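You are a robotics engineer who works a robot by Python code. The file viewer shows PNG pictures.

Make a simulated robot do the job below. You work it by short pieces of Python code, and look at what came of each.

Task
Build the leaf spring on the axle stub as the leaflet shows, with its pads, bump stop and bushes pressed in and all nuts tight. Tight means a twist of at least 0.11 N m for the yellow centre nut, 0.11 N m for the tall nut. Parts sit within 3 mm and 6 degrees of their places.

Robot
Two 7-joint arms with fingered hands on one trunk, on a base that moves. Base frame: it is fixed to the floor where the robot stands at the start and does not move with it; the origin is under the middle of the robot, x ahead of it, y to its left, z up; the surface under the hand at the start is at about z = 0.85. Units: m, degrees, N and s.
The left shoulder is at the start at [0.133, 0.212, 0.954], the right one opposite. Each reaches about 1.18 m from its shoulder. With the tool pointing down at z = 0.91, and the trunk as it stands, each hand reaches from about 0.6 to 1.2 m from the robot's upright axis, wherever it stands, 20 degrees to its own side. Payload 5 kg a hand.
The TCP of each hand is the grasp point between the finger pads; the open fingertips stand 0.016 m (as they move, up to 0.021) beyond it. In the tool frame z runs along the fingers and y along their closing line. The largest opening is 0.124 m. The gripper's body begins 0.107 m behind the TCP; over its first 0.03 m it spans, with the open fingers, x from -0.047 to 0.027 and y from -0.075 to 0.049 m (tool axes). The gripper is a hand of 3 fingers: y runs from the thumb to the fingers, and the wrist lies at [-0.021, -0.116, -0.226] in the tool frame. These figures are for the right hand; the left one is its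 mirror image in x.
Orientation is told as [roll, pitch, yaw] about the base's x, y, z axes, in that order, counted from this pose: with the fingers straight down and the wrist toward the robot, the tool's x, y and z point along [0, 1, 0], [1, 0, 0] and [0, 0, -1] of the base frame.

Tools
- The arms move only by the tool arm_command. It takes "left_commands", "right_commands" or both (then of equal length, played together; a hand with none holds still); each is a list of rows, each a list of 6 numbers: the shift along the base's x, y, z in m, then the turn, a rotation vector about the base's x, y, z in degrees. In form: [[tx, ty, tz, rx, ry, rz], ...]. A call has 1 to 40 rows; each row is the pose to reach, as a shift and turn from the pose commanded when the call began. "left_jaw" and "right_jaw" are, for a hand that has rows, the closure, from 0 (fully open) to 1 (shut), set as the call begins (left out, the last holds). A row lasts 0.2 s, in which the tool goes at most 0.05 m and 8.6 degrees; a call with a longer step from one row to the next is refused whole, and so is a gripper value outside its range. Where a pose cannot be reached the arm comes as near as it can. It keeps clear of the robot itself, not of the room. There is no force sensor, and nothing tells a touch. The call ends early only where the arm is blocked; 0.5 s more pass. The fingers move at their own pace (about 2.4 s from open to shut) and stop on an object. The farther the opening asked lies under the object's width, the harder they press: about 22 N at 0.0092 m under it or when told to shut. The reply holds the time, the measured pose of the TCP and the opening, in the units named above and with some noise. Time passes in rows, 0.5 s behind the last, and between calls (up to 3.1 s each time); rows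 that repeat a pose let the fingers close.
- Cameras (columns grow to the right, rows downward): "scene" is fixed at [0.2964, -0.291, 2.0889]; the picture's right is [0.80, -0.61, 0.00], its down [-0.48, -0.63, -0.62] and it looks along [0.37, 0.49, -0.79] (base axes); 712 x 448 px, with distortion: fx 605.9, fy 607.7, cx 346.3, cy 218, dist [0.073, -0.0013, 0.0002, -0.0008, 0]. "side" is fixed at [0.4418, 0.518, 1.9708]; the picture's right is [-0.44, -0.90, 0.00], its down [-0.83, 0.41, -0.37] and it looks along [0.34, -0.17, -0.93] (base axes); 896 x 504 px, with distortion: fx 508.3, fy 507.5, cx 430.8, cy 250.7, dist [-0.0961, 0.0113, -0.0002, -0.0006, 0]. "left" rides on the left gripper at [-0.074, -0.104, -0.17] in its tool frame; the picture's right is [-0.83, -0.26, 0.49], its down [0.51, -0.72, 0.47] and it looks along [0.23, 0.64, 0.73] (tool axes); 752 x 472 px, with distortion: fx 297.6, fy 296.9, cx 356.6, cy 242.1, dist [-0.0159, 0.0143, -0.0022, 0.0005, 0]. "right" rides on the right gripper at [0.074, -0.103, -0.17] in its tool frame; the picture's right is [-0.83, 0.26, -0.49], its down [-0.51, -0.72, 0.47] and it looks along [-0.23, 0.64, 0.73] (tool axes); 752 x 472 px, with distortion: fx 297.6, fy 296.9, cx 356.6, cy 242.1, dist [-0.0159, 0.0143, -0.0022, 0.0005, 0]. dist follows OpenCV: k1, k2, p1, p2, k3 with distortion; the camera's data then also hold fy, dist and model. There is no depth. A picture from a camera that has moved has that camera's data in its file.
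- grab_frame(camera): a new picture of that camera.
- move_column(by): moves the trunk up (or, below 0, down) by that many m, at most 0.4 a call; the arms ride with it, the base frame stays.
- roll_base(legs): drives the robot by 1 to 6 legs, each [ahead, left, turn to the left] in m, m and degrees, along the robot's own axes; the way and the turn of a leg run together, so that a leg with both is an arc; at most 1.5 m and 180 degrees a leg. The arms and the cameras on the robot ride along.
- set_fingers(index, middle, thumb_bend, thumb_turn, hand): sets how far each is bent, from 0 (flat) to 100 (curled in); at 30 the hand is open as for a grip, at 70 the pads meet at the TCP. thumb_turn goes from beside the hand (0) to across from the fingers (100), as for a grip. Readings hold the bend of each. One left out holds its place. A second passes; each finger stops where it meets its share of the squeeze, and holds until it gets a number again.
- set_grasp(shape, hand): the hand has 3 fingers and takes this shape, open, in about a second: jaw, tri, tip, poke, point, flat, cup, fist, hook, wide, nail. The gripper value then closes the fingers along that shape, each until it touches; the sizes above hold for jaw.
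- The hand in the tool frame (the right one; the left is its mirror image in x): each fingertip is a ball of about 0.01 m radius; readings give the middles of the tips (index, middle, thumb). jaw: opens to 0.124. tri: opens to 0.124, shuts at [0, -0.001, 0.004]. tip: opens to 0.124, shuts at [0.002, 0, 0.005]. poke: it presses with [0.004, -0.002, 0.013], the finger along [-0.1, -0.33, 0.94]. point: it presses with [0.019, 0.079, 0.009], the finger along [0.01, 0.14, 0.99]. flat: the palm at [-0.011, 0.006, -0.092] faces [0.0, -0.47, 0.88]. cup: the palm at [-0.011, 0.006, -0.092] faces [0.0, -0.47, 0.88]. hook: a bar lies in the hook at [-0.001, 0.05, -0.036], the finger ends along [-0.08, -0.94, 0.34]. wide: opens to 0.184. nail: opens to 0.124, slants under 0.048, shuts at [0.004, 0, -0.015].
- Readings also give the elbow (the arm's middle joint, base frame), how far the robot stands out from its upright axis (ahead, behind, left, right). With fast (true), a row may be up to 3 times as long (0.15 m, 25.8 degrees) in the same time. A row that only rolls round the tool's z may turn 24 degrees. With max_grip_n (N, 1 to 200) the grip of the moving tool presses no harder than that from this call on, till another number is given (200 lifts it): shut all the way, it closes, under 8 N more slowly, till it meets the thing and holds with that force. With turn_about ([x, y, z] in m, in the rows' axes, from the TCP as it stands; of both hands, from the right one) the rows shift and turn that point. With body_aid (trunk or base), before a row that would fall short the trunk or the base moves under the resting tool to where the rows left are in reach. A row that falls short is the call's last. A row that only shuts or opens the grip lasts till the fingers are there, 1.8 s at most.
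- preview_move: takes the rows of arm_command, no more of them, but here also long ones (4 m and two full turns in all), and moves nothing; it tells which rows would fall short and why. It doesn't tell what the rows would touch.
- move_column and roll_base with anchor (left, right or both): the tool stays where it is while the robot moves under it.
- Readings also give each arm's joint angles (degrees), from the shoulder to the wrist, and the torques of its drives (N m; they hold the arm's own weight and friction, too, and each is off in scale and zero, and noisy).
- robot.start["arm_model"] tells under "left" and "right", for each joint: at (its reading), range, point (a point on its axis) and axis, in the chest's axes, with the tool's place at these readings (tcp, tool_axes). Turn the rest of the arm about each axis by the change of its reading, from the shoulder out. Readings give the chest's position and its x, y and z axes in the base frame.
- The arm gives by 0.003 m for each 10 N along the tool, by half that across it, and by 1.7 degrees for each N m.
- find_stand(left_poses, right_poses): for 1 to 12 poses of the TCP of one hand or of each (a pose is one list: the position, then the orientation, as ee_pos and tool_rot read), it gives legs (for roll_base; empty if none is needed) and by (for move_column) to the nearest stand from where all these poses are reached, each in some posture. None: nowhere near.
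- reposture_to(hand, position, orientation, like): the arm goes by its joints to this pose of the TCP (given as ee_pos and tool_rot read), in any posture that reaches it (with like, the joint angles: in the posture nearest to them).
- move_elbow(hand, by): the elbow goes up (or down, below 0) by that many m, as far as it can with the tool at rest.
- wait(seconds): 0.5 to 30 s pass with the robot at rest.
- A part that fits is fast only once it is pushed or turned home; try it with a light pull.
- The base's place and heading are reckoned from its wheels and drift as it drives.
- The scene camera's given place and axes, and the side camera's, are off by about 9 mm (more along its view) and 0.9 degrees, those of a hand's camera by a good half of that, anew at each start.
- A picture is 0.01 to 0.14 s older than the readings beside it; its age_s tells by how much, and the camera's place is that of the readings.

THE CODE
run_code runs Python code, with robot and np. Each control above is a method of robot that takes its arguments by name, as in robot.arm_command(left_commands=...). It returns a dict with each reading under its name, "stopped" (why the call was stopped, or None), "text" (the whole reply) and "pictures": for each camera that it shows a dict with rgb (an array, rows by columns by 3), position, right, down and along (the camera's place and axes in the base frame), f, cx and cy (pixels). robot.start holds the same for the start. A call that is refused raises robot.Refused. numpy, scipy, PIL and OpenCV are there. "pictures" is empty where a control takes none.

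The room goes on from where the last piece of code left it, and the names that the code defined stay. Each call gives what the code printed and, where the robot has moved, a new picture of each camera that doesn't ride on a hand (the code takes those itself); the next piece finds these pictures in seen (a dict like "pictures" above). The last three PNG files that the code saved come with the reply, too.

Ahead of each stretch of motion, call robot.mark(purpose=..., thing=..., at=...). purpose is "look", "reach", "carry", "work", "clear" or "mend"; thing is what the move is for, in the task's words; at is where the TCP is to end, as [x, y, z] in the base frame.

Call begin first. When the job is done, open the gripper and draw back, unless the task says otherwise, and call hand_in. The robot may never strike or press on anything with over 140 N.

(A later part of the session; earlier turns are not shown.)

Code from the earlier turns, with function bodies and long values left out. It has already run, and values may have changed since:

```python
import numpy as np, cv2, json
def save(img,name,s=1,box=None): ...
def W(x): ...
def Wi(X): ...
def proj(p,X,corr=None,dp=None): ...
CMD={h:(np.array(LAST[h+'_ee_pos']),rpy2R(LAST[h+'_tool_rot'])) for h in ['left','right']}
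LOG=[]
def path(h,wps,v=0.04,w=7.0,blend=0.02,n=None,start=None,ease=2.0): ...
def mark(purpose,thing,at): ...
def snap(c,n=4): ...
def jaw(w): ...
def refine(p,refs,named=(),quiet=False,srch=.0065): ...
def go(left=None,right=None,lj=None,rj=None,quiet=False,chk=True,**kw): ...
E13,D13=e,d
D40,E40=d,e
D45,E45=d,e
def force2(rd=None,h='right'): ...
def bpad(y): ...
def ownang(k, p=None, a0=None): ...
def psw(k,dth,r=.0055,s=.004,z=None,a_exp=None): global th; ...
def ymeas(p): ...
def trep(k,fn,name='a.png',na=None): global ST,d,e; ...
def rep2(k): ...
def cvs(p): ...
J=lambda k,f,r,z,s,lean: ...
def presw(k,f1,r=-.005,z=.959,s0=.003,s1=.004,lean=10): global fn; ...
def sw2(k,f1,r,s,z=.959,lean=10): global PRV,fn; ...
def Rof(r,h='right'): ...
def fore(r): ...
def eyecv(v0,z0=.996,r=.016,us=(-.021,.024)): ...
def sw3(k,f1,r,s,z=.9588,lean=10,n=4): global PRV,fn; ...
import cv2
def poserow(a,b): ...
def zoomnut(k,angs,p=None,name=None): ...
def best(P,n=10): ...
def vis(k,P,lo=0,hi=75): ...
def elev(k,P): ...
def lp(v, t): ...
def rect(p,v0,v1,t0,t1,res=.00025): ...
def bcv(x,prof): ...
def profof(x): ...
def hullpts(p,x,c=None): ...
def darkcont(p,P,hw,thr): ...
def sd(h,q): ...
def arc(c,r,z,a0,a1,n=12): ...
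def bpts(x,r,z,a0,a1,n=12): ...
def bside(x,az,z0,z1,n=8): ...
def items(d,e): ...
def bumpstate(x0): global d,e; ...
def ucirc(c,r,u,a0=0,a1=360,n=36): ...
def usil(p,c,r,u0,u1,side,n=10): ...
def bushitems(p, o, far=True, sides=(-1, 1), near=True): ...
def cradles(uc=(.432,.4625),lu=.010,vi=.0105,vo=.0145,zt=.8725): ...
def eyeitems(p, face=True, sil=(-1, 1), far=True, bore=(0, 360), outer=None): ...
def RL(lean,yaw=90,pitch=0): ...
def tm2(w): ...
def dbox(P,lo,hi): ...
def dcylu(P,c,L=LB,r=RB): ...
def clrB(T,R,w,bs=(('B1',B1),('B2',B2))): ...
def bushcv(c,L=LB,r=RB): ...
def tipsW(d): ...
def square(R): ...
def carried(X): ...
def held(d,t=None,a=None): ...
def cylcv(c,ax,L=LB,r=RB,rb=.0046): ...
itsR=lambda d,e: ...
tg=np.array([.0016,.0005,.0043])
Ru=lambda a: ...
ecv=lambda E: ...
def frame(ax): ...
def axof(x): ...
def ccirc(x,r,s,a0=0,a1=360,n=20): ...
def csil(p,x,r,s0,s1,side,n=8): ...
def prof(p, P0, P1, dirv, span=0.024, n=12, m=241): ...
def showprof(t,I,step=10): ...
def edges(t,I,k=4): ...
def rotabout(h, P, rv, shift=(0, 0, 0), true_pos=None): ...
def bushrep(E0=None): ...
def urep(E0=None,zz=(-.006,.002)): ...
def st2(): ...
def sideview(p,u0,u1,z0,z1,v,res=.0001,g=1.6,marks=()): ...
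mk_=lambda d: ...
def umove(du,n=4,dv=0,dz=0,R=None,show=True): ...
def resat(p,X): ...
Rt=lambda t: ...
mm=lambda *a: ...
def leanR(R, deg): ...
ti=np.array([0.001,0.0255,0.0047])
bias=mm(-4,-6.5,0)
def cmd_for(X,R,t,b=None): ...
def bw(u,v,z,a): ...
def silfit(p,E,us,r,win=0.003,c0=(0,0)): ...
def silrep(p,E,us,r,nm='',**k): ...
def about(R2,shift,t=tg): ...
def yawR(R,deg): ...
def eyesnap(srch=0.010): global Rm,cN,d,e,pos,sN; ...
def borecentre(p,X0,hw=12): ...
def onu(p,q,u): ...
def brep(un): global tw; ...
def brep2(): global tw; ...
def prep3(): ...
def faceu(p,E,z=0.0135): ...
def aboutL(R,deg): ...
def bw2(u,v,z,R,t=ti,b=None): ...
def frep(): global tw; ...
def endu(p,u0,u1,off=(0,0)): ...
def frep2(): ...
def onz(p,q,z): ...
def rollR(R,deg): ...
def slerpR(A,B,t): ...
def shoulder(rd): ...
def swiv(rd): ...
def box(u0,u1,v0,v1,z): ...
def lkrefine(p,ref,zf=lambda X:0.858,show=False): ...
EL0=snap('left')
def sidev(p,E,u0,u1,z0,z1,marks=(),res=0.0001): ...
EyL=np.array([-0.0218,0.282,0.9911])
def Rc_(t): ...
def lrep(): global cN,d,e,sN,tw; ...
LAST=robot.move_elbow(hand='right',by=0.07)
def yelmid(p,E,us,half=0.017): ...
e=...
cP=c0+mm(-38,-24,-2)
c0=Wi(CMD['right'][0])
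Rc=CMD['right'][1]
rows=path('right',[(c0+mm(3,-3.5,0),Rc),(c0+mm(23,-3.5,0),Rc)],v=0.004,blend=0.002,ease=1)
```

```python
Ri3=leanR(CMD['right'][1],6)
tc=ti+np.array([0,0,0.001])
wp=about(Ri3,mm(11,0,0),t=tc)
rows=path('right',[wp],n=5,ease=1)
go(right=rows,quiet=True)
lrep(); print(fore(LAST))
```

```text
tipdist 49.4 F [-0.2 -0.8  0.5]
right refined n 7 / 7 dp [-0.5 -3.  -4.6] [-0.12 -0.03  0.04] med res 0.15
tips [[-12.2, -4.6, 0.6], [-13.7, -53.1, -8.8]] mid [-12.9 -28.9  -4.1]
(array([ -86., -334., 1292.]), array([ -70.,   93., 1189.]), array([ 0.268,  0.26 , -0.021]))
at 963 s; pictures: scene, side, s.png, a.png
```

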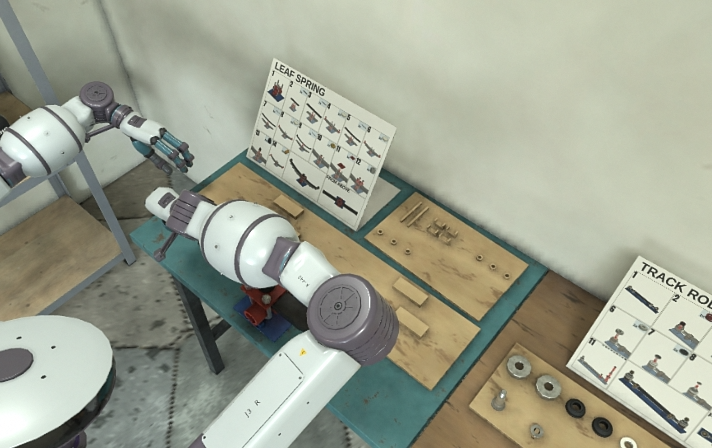

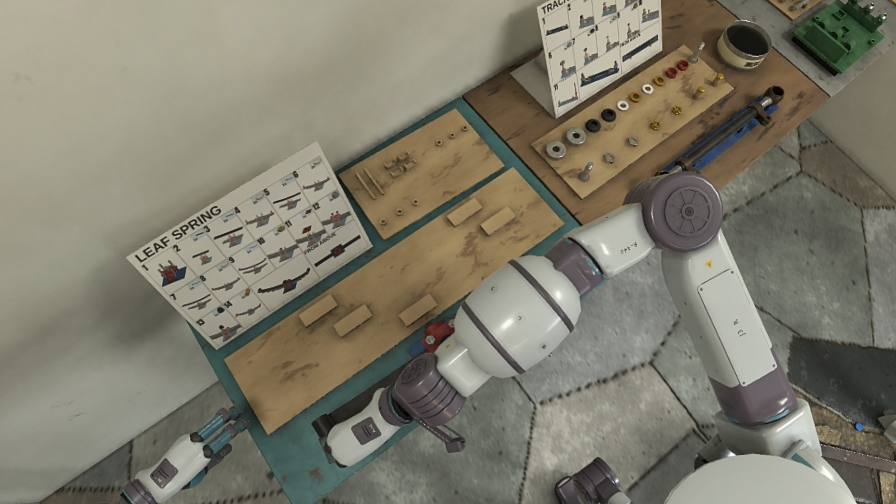

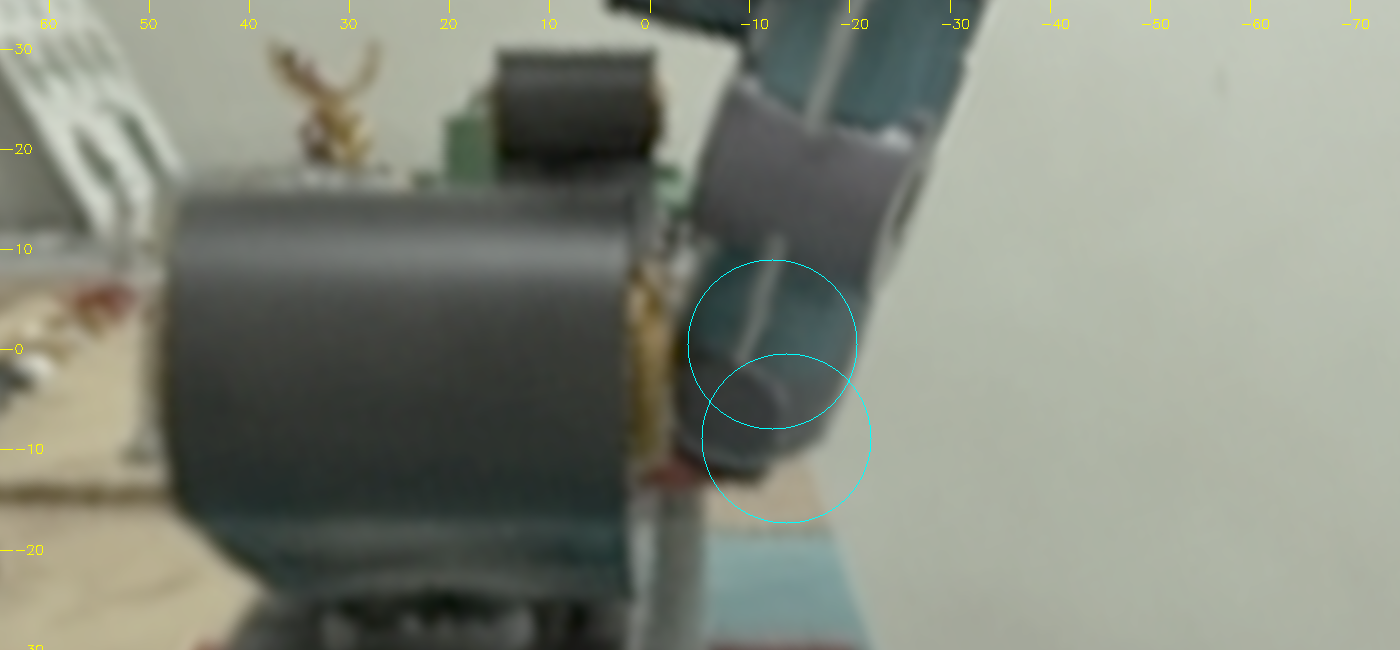

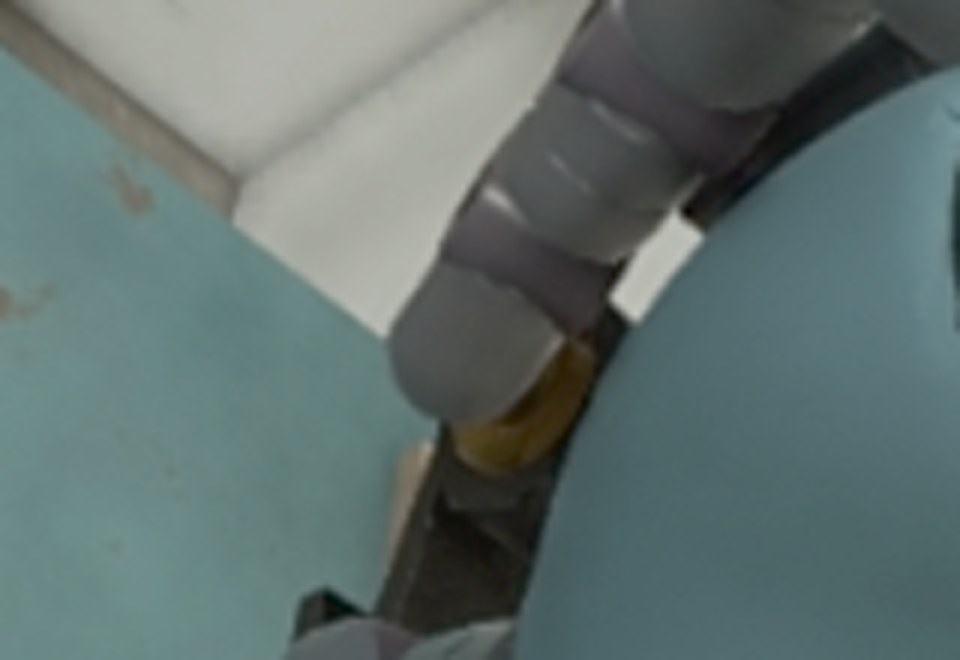

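```python
ims=[]
es=[snap('left') for _ in range(4)]
acc=np.mean([x['rgb'].astype(float) for x in es],0)
e2=dict(e); e2['rgb']=acc
save(sidev(e2,EyL,-.02,.06,-.02,.033,res=0.00006),'s.png')
```

```text
at 963 s; pictures: s.png
```

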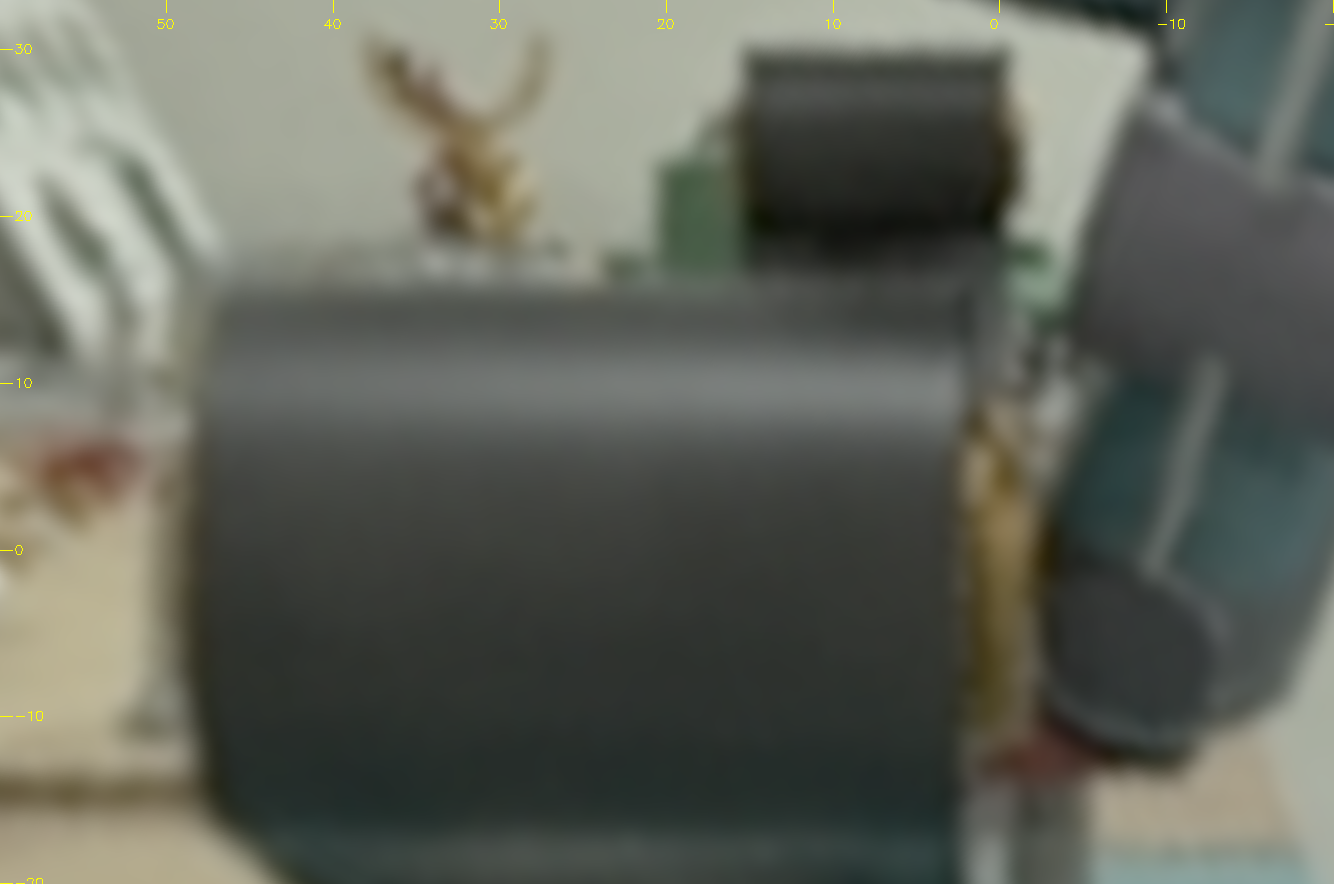

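```python
def lfine(n=4,name='s.png'):
    global e,e2
    e=snap('left'); 
    ok=refine(e,[EL0],quiet=True)
    es=[snap('left') for _ in range(n)]
    e2=dict(e); e2['rgb']=np.mean([x['rgb'].astype(float) for x in es],0)
    save(sidev(e2,EyL,-.02,.06,-.02,.033,res=0.00006),name)
c0=Wi(CMD['right'][0]); Rc=CMD['right'][1]
go(right=path('right',[(c0+mm(1.8,0,0),Rc)],n=2,ease=1),quiet=True)
print(force2(),LAST['right_ee_pos'],np.round(Wi(np.array(LAST['right_ee_pos']))*1000,1),np.round(Wi(CMD['right'][0])*1000,1)); lfine()
```

```text
[ 1.   0.8 -0.4] [0.5281, 0.6444, 0.9942] [-33.7 253.8 994.2] [-31.6 257.8 993.7]
refine: no landmarks
at 964 s; pictures: scene, side, s.png
```

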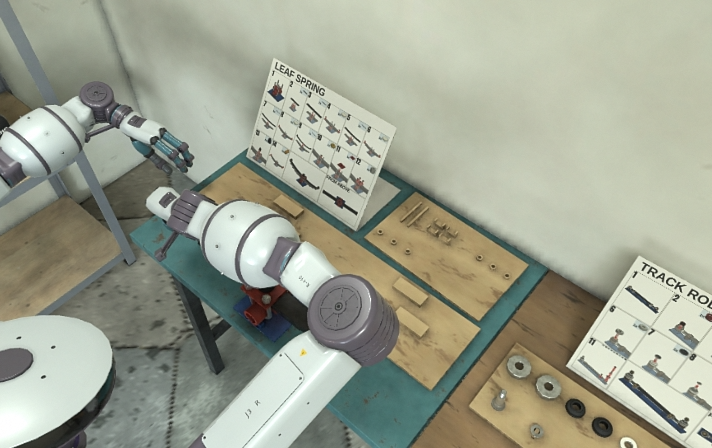

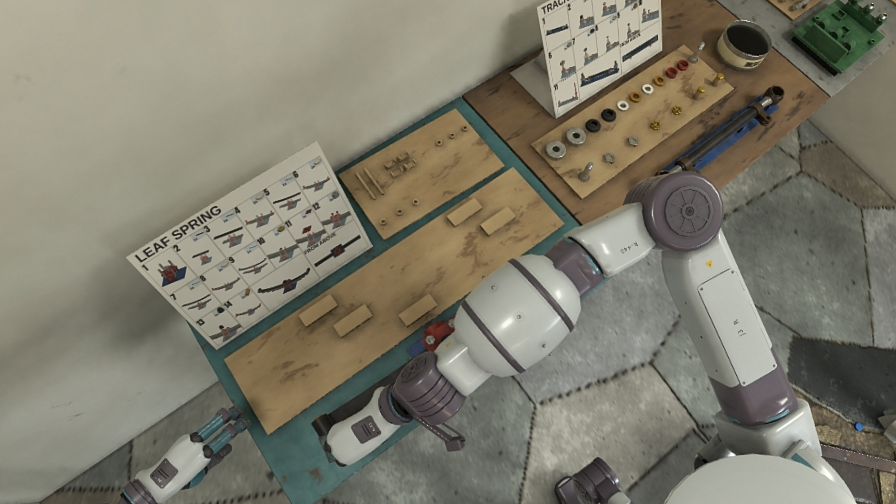

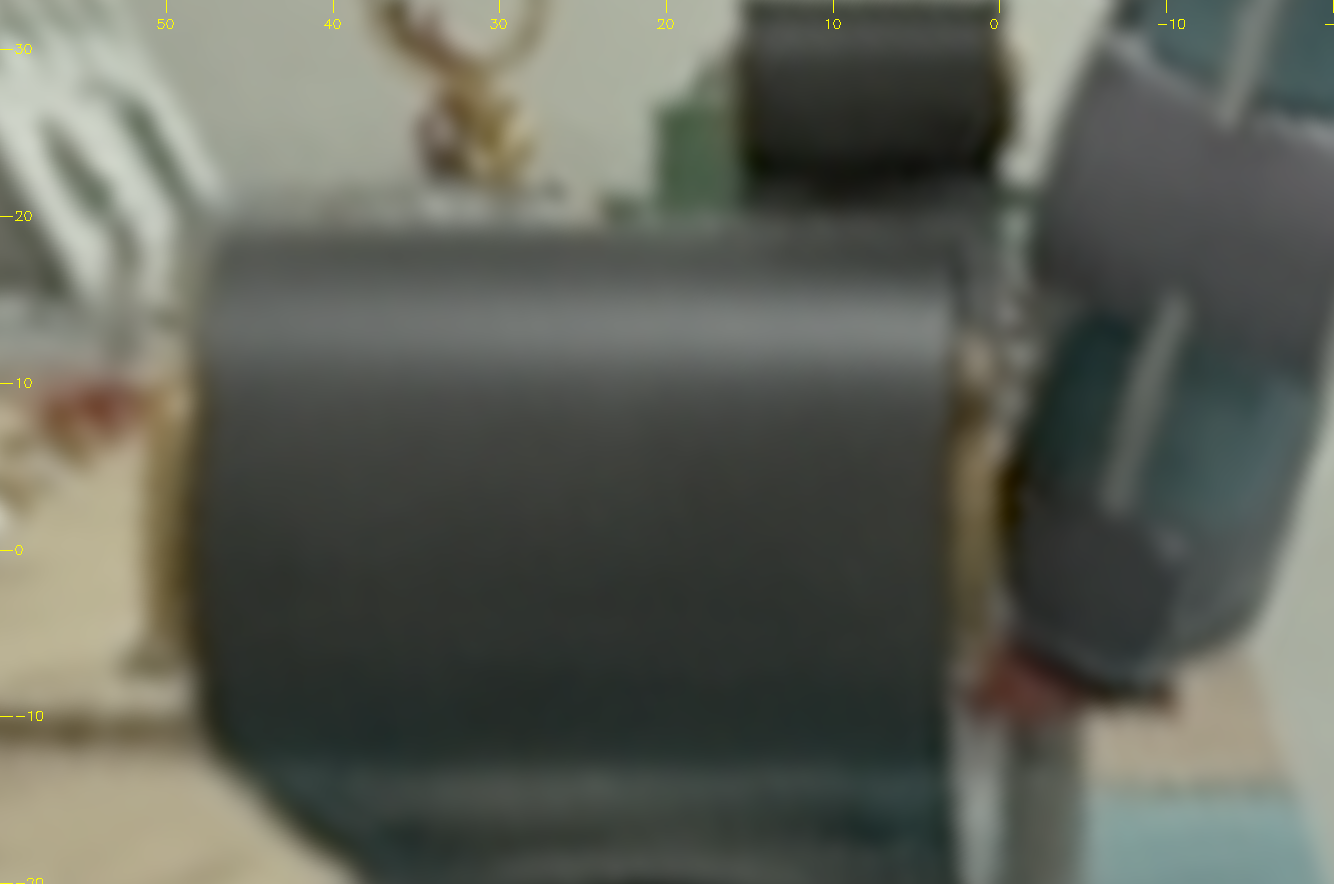

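```python
ePrev=e2
c0=Wi(CMD['right'][0]); Rc=CMD['right'][1]
go(right=path('right',[(c0+mm(1.5,0,0),Rc)],n=2,ease=1),quiet=True)
print(force2(),np.round(Wi(np.array(LAST['right_ee_pos']))*1000,1),np.round(Wi(CMD['right'][0])*1000,1)); lfine()
```

```text
[ 0.7  1.2 -0.5] [-32.4 253.8 994.4] [-30.1 257.8 993.7]
at 965 s; pictures: scene, side, s.png
```

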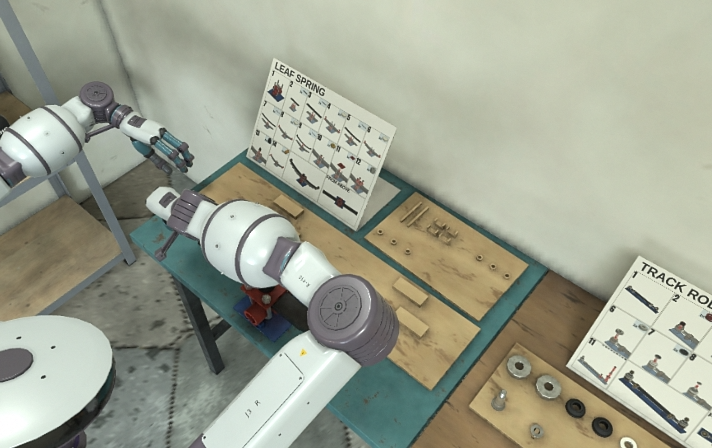

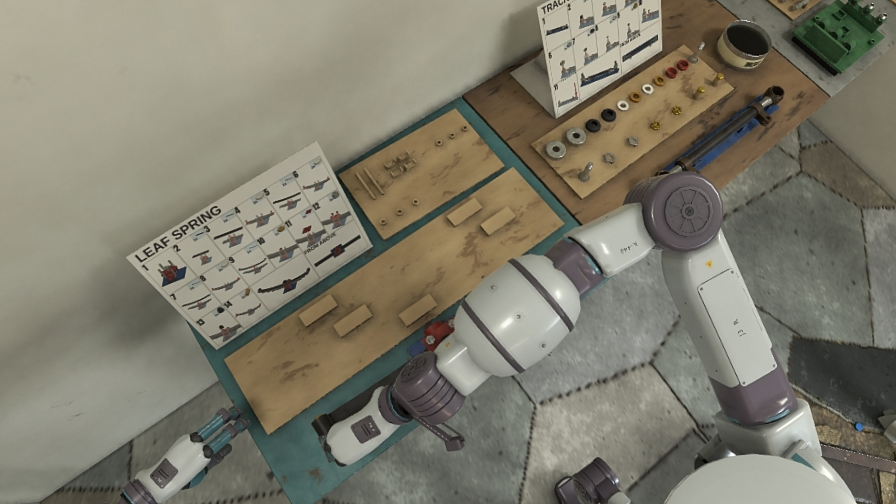

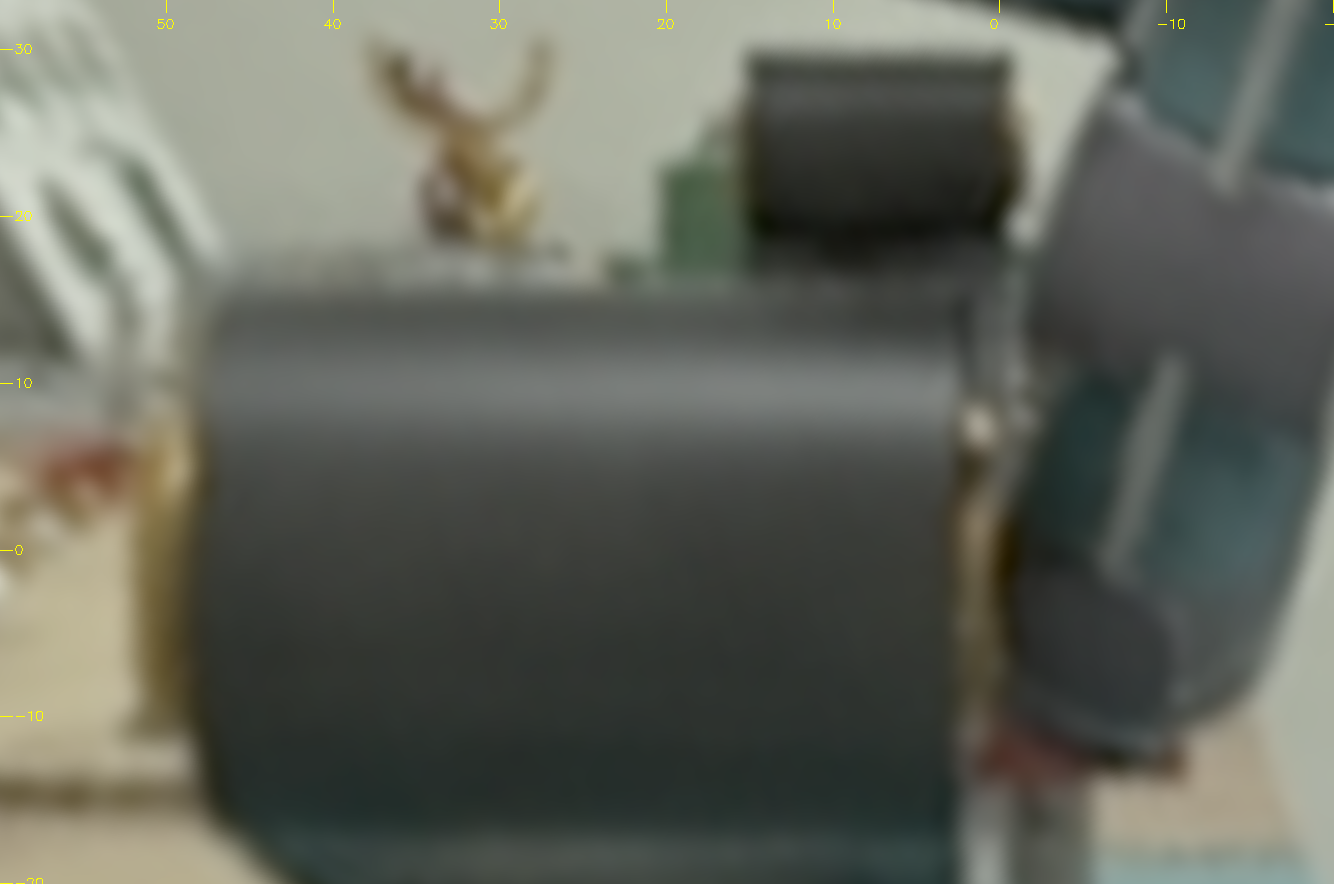

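```python
from scipy.optimize import least_squares
from scipy.ndimage import map_coordinates
def patchshift(pa,pb,E,u0,u1,z0,z1,ref=None):
    ref=ref or pb
    U,Z=np.meshgrid(np.arange(u0,u1,0.25)/1000,np.arange(z0,z1,0.25)/1000)
    X=np.c_[U.ravel()+E[0],np.full(U.size,E[1]),Z.ravel()+E[2]]
    uv=proj(ref,W(X)); J=np.c_[(proj(ref,W(X+mm(1,0,0)))-uv).mean(0),(proj(ref,W(X+mm(0,0,1)))-uv).mean(0)]
    def smp(p,uv): return np.concatenate([map_coordinates(p['rgb'][...,k].astype(float),[uv[:,1],uv[:,0]],order=3) for k in range(3)])
    A=smp(pa,uv)
    r=least_squares(lambda x:smp(pb,uv+J@x[:2])*(1+x[2])-A,[0,0,0],diff_step=None,x_scale=[1,1,.1])
    return np.round(r.x[:2],2),round(float(np.std(r.fun)),1)
def lshifts(pa,pb):
    for nm,b in [('bg deer',(26,40,18,32)),('bg',(52,62,2,22)),('r eye',(-2,18,18,32)),('eye far',(42,50,-22,-13)),('nose',(49.5,53,-8,5)),('finger',(-16,-4,-8,12)),('knuckle',(-25,-5,14,30))]:
        print(nm,patchshift(pa,pb,EyL,*b,ref=e2))
lshifts(ePrev,e2)
print(np.round(np.array(LAST['right_fingertips']),4))
```

```text
bg deer (array([ 0.02, -0.  ]), 2.0)
bg (array([-0.01, -0.01]), 3.9)
r eye (array([ 0.02, -0.02]), 2.1)
eye far (array([ 0.06, -0.03]), 1.7)
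nose (array([ 0.69, -0.45]), 4.2)
finger (array([ 0.61, -0.09]), 2.3)
knuckle (array([ 0.63, -0.09]), 3.2)
[[ 0.0007  0.0242  0.0043]
 [-0.0112 -0.0034 -0.057 ]
 [ 0.0003 -0.0252  0.003 ]]
at 965 s; pictures: none, as the robot has not moved
```

```python
ePrev=e2
c0=Wi(CMD['right'][0]); Rc=CMD['right'][1]
go(right=path('right',[(c0+mm(1.3,0,0),Rc)],n=2,ease=1),quiet=True)
print(force2(),np.round(Wi(np.array(LAST['right_ee_pos']))*1000,1),np.round(Wi(CMD['right'][0])*1000,1)); lfine(); lshifts(ePrev,e2)
```

```text
[ 0.4  0.4 -0.2] [-30.4 254.2 995.7] [-28.8 257.8 993.7]
bg deer (array([-0.,  0.]), 1.1)
bg (array([0.03, 0.05]), 4.9)
r eye (array([-0.08, -0.08]), 7.0)
eye far (array([-0.02, -0.13]), 2.2)
nose (array([ 1.23, -0.43]), 5.4)
finger (array([1.08, 0.29]), 2.3)
knuckle (array([1.11, 0.17]), 4.6)
at 965 s; pictures: scene, side, s.png
```

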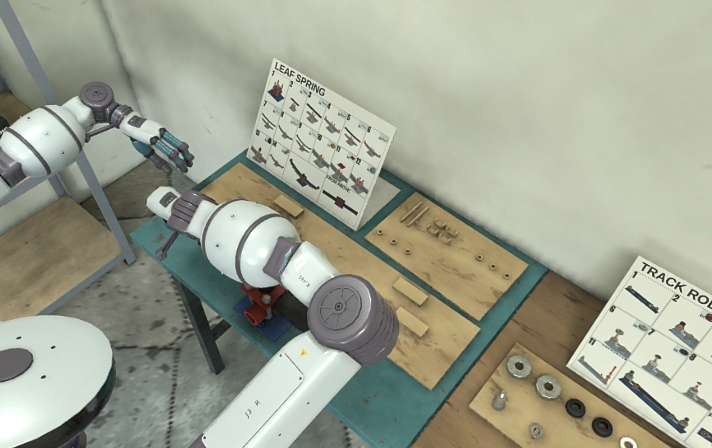

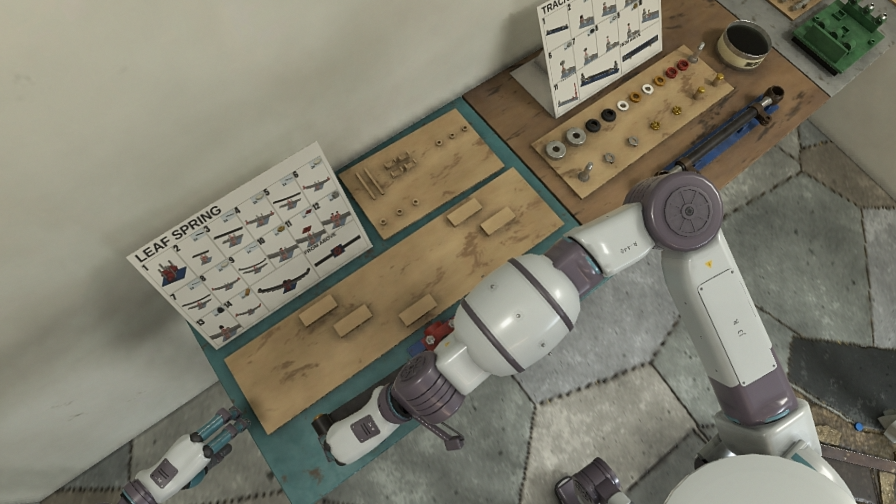

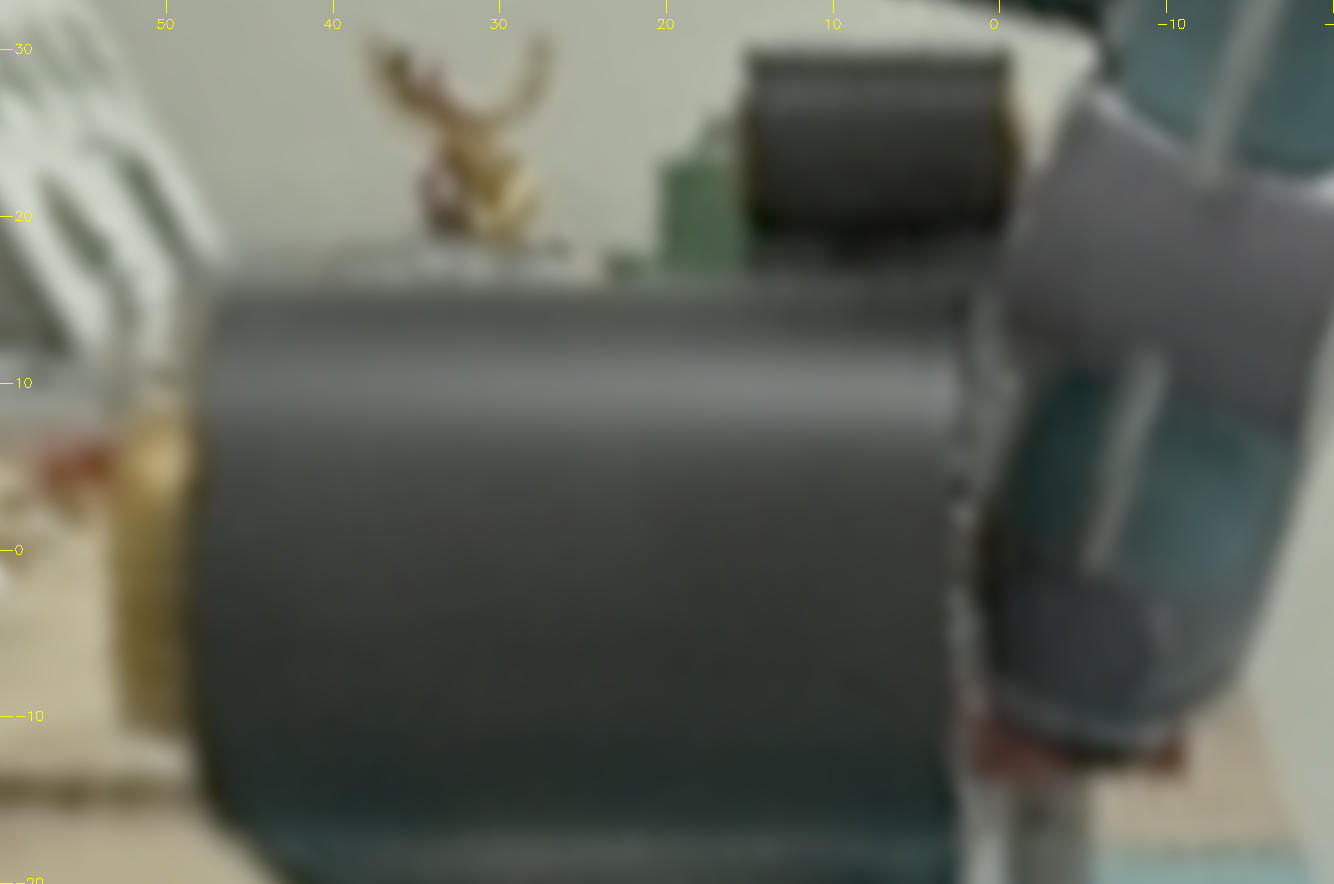

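```python
x=LOG[-1]
pics=[k for k,v in globals().items() if isinstance(v,dict) and 'rgb' in v]
print(list(LOG[-1][1].keys()))
def tm_(r):
    for k in r:
        if k.startswith('time') or k=='t': return r[k]
for i,(c,r) in enumerate(LOG):
    p=Wi(c['right'][0])*1000
    if abs(p[0])<25 and abs(p[1])<25 and 960<p[2]<1030 and i>300:
        try: f=force2(r)
        except Exception as ex: f=None
        print(i,tm_(r),np.round(p,1),np.round(Wi(np.array(r['right_ee_pos']))*1000,1),'open',r.get('right_opening',r.get('right_gripper')),f)
```

```text
['stopped', 'text', 'clock', 'left_ee_pos', 'left_tool_rot', 'left_gripper_width', 'left_shape', 'left_bend', 'left_fingertips', 'left_joint angles', 'left_joint torques', 'left_elbow', 'right_ee_pos', 'right_tool_rot', 'right_gripper_width', 'right_shape', 'right_bend', 'right_fingertips', 'right_joint angles', 'right_joint torques', 'right_elbow', "right joints allow a turn about the tool's z of", 'trunk travel left (down, up)', 'robot x, y, heading', 'stands out', 'chest position', 'chest axes']
319 None [ -11.7    4.6 1005.8] [ -13.     0.4 1006. ] open None [-0.3  0.1  0.1]
320 None [-12.1   5.1 970.6] [-13.9  -0.2 969.2] open None [-0.3 -0.1  0.1]
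340 None [-17.7  24.8 965.2] [-16.7  24.8 964. ] open None [-6.7 -9.9  0.7]
341 None [-15.5   3.5 964.6] [-18.    1.1 965.7] open None [-0.2 -0.2 -0.1]
354 None [  5.8  19.5 964. ] [  3.6  14.9 964.3] open None [ 0.1 -0.3  1.1]
363 None [-23.2 -24.7 963.5] [-36.3 -37.  964.3] open None [28.5 23.1  4.2]
364 None [-23.8 -21.4 963.5] [-36.6 -34.3 964.7] open None [29.1 26.9  2.6]
369 None [  3.    2.  988.6] [  1.8  -1.5 991.4] open None [-0.5 -0.1  0.5]
370 None [  0.8   1.8 974.1] [ -2.1  -0.6 976. ] open None [-2.2 -1.1 -6.4]
371 None [  1.3   1.8 964.6] [ -0.5  -0.2 975. ] open None [  1.9   0.3 -23.6]
372 None [  1.3   1.8 980.9] [ -1.5  -2.  976.4] open None [ 0.6 -0.4  8.5]
at 965 s; pictures: none, as the robot has not moved
```

```python
for i,(c,r) in enumerate(LOG[:260]):
    p=Wi(c['right'][0])*1000
    if abs(p[0])<30 and -300<p[1]<-40 and p[2]<985 and r['right_shape']!='jaw':
        try: f=force2(r)
        except Exception as ex: f=None
        print(i,round(r['clock']),r['right_shape'],np.round(p,1),np.round(Wi(np.array(r['right_ee_pos']))*1000,1),'w',r['right_gripper_width'],f)
```

```text
76 149 nail [   8.3 -159.3  956.6] [   6.6 -161.1  956.3] w 0.0123 [-0.1 -0.2  0.3]
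77 150 nail [   7.  -157.9  927.4] [   6.9 -158.7  927.6] w 0.0123 [-0.2  0.2  0.3]
78 151 nail [   6.8 -157.7  918.9] [   5.9 -160.2  919.8] w 0.0123 [-0.5 -0.3 -1.8]
79 153 nail [   6.8 -157.7  918.9] [   5.1 -159.6  919.9] w 0.0366 [-0.9 -0.  -0.3]
80 155 nail [   3.8 -160.6  963.8] [   2.3 -161.2  965.5] w 0.0362 [ 1.   0.4 -0.4]
81 158 poke [   0.7 -163.9  926.4] [  -2.1 -165.6  939.2] w 0.0001 [  0.   -0.5 -26. ]
82 160 poke [   6.6 -160.3  960.1] [   5.5 -161.8  959.2] w 0.0001 [ 0.2 -0.3  0.6]
83 163 nail [   6.9 -160.3  932.3] [   4.1 -162.5  932.6] w 0.0357 [ 0.2 -0.2  0. ]
84 164 nail [   8.6 -158.3  919.8] [   6.5 -159.3  919.9] w 0.0338 [-0. -0.  1.]
85 165 nail [   8.6 -159.1  918.6] [   6.1 -160.2  919.1] w 0.0289 [-0.1  0.5 -2.9]
86 166 nail [   8.6 -159.1  918.6] [   6.2 -160.2  919. ] w 0.0265 [-0.5  0.5 -2. ]
87 167 nail [   8.6 -159.1  924.1] [   5.9 -160.   926.7] w 0.0175 [ 0.2 -0.6 -0.2]
88 168 nail [   8.6 -159.1  928.1] [   5.9 -160.6  929.4] w 0.0131 [ 0.  -0.  -0.4]
89 169 nail [   8.2 -159.7  920.3] [   5.  -160.5  923.9] w 0.0136 [-0.8  0.2 -4.7]
90 171 nail [   8.2 -159.7  912.8] [   5.8 -162.7  920.9] w 0.015 [ -0.7   0.1 -16.1]
91 173 nail [   8.2 -159.7  924.8] [   6.8 -162.5  924.5] w 0.0127 [0.4 0.7 2.6]
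92 173 nail [   5.9 -159.1  920.8] [   4.3 -162.9  921.3] w 0.0128 [ 1.4  4.2 -3.1]
93 175 nail [   5.9 -159.1  920.8] [   3.6 -160.5  920.9] w 0.0402 [ 0.2  0.  -0.5]
94 176 nail [   5.9 -159.1  965.8] [   5.4 -160.   967.2] w 0.0398 [-0.4  0.1  0.5]
95 179 nail [   5.9 -159.1  965.8] [   5.2 -160.1  967.4] w 0.0398 [-0.2 -0.1 -0.2]
96 180 nail [   5.9 -159.1  965.8] [   5.1 -160.   967.4] w 0.0398 [-0.  -0.4  0.6]
97 181 nail [   5.9 -159.1  965.8] [   5.2 -160.   967.4] w 0.0398 [-0.2 -0.   0.4]
98 182 nail [   5.9 -159.1  965.8] [   5.  -160.3  967.4] w 0.0398 [ 0.1 -0.2 -0.1]
99 184 nail [   5.9 -159.1  965.8] [   5.3 -160.   967.4] w 0.0398 [ 0.2  0.1 -0.1]
100 184 nail [   5.9 -159.1  965.8] [   5.2 -160.4  967.4] w 0.0398 [-0.4 -0.4  0.3]
101 186 nail [   5.9 -159.1  965.8] [   5.1 -160.   967.4] w 0.0398 [-0.1  0.  -0.1]
102 187 nail [   5.9 -159.1  965.8] [   5.1 -160.1  967.4] w 0.0398 [-0.7 -0.2  0.8]
133 241 nail [   4.  -214.6  969.4] [   0.8 -215.6  969. ] w 0.0102 [-0.7 -0.5  1. ]
134 242 nail [   8.7 -214.6  943.3] [   7.3 -216.8  943.5] w 0.0102 [-0.5  0.2 -0.1]
135 242 nail [   6.  -213.1  942.1] [   5.5 -214.9  941.6] w 0.0102 [-0.2 -0.3  0.6]
136 243 nail [   5.8 -212.3  936.1] [   3.5 -214.8  937.6] w 0.0104 [-1.6 -0.7  0.5]
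137 245 nail [   0.5 -212.6  975.1] [  -0.3 -216.7  974.5] w 0.0364 [ 0.5 -0.  -0.1]
138 248 poke [  -2.9 -212.   946. ] [   0.7 -214.   970.6] w 0.0 [ 0.6  0.2 -0. ]
139 249 poke [   0.2 -212.2  962.1] [  -1.3 -213.4  963.1] w 0.0 [ 0.4  0.1 -0.5]
140 251 poke [   0.4 -212.6  943.8] [  -3.5 -215.4  956.9] w 0.0 [ -0.8   3.3 -24.1]
142 258 nail [   5.8 -209.8  948.1] [   3.  -211.3  949.4] w 0.033 [ 0.1  0.2 -0.3]
143 259 nail [   5.3 -210.4  936.3] [   3.1 -212.2  936.6] w 0.0231 [-0.8 -0.3  1. ]
144 260 nail [   5.3 -210.4  936.3] [   3.2 -212.3  936.8] w 0.0129 [ 0.3  0.  -0.3]
145 261 nail [   5.3 -210.4  941.3] [   2.6 -212.2  939.5] w 0.0116 [ 0.2 -0.7  3.2]
146 262 nail [   5.3 -210.4  937.3] [   3.7 -212.6  936.8] w 0.0116 [-0.3 -0.2  2. ]
176 320 nail [   4.3 -260.2  963.7] [   1.7 -263.1  962.7] w 0.013 [-0.5  0.1 -0.2]
177 321 nail [   4.8 -258.   955.5] [   2.1 -260.7  956.8] w 0.0136 [ 0.3  0.3 -1.9]
178 323 nail [   5.6 -257.4  946. ] [   2.7 -261.2  953.8] w 0.0148 [ -0.1   1.2 -14.9]
179 325 nail [   4.8 -258.   959.5] [   1.8 -260.4  957.4] w 0.0108 [-0.5 -0.2  3.3]
180 326 nail [   4.8 -258.   955.3] [   4.2 -261.2  955.7] w 0.011 [-0.2  0.8 -2.5]
at 965 s; pictures: none, as the robot has not moved
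```

```python
def leafpt(a,b): # a: v, b: 0 bottom..1 top
    return np.stack([0.313+0.139*b+0*a,a+0*b,0.844+0.274*b+0*a],-1)
res=[]
cen=leafpt(np.array(0.30),np.array(0.27))
for k in pics:
    p=globals()[k]
    try:
        C=Wi(np.array(p['position'])); X=W(cen[None]); al=np.array(p['along'])
        if (X[0]-np.array(p['position']))@al<0.05: continue
        uv=proj(p,W(np.array([cen,cen+mm(0,10,0),leafpt(np.array(.30),np.array(.27+10/307))])))
        H,Wd=p['rgb'].shape[:2]
        if not(15<uv[0,0]<Wd-15 and 15<uv[0,1]<H-15): continue
        sv=np.linalg.svd(np.c_[uv[1]-uv[0],uv[2]-uv[0]])[1]
        col=p['rgb'][int(uv[0,1])-8:int(uv[0,1])+8,int(uv[0,0])-8:int(uv[0,0])+8].mean()
        res.append((round(sv[1],1),round(sv[0],1),k,round(col)))
    except Exception as ex: pass
print(sorted(res,reverse=True)[:25])
```

```text
[(np.float64(8.1), np.float64(12.5), 'D40', 132), (np.float64(7.6), np.float64(10.0), 'Le3', 44), (np.float64(7.4), np.float64(10.2), 'D45', 145), (np.float64(7.2), np.float64(9.7), 'D46', 144), (np.float64(7.1), np.float64(10.0), 'D47', 146), (np.float64(7.1), np.float64(8.3), 'e0_', 141), (np.float64(7.1), np.float64(8.3), 'E13', 136), (np.float64(6.5), np.float64(8.3), 'p', 149), (np.float64(6.5), np.float64(8.3), 'd', 149), (np.float64(6.5), np.float64(7.8), 'e1', 153), (np.float64(6.5), np.float64(7.8), 'e0', 151), (np.float64(6.4), np.float64(7.5), 'E4', 107), (np.float64(6.4), np.float64(7.0), 'E2', 53), (np.float64(6.4), np.float64(7.0), 'E1', 53), (np.float64(6.2), np.float64(7.1), 'Pe1', 45), (np.float64(6.2), np.float64(7.0), 'Be', 39), (np.float64(6.2), np.float64(7.0), 'Ae', 41), (np.float64(6.2), np.float64(6.5), 'Pe0', 46), (np.float64(6.1), np.float64(7.6), 'D24', 135), (np.float64(6.1), np.float64(6.8), 'Pd0', 139), (np.float64(6.1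), np.float64(6.6), 'D3', 142), (np.float64(6.0), np.float64(7.2), 'D27', 138), (np.float64(6.0), np.float64(6.4), 'D9', 120), (np.float64(6.0), np.float64(6.4), 'D19', 64), (np.float64(6.0), np.float64(6.4), 'D18', 64)]
at 965 s; pictures: none, as the robot has not moved
```

```python
def leafrect(p,v0=0.42,v1=-0.02,b0=0,b1=1.02,res=0.0004):
    A,B=np.meshgrid(np.arange(v0,v1,-res),np.arange(b1,b0,-res/0.307))
    uv=proj(p,W(leafpt(A.ravel(),B.ravel()))).reshape(A.shape+(2,)).astype(np.float32)
    return cv2.remap(p['rgb'],uv[...,0],uv[...,1],cv2.INTER_LANCZOS4)
save(leafrect(D40,res=0.00035),'a.png'); save(leafrect(E13,res=0.00035),'b.png'); save(leafrect(D45,res=0.00035),'c.png')
```

```text
at 965 s; pictures: a.png, b.png, c.png
```

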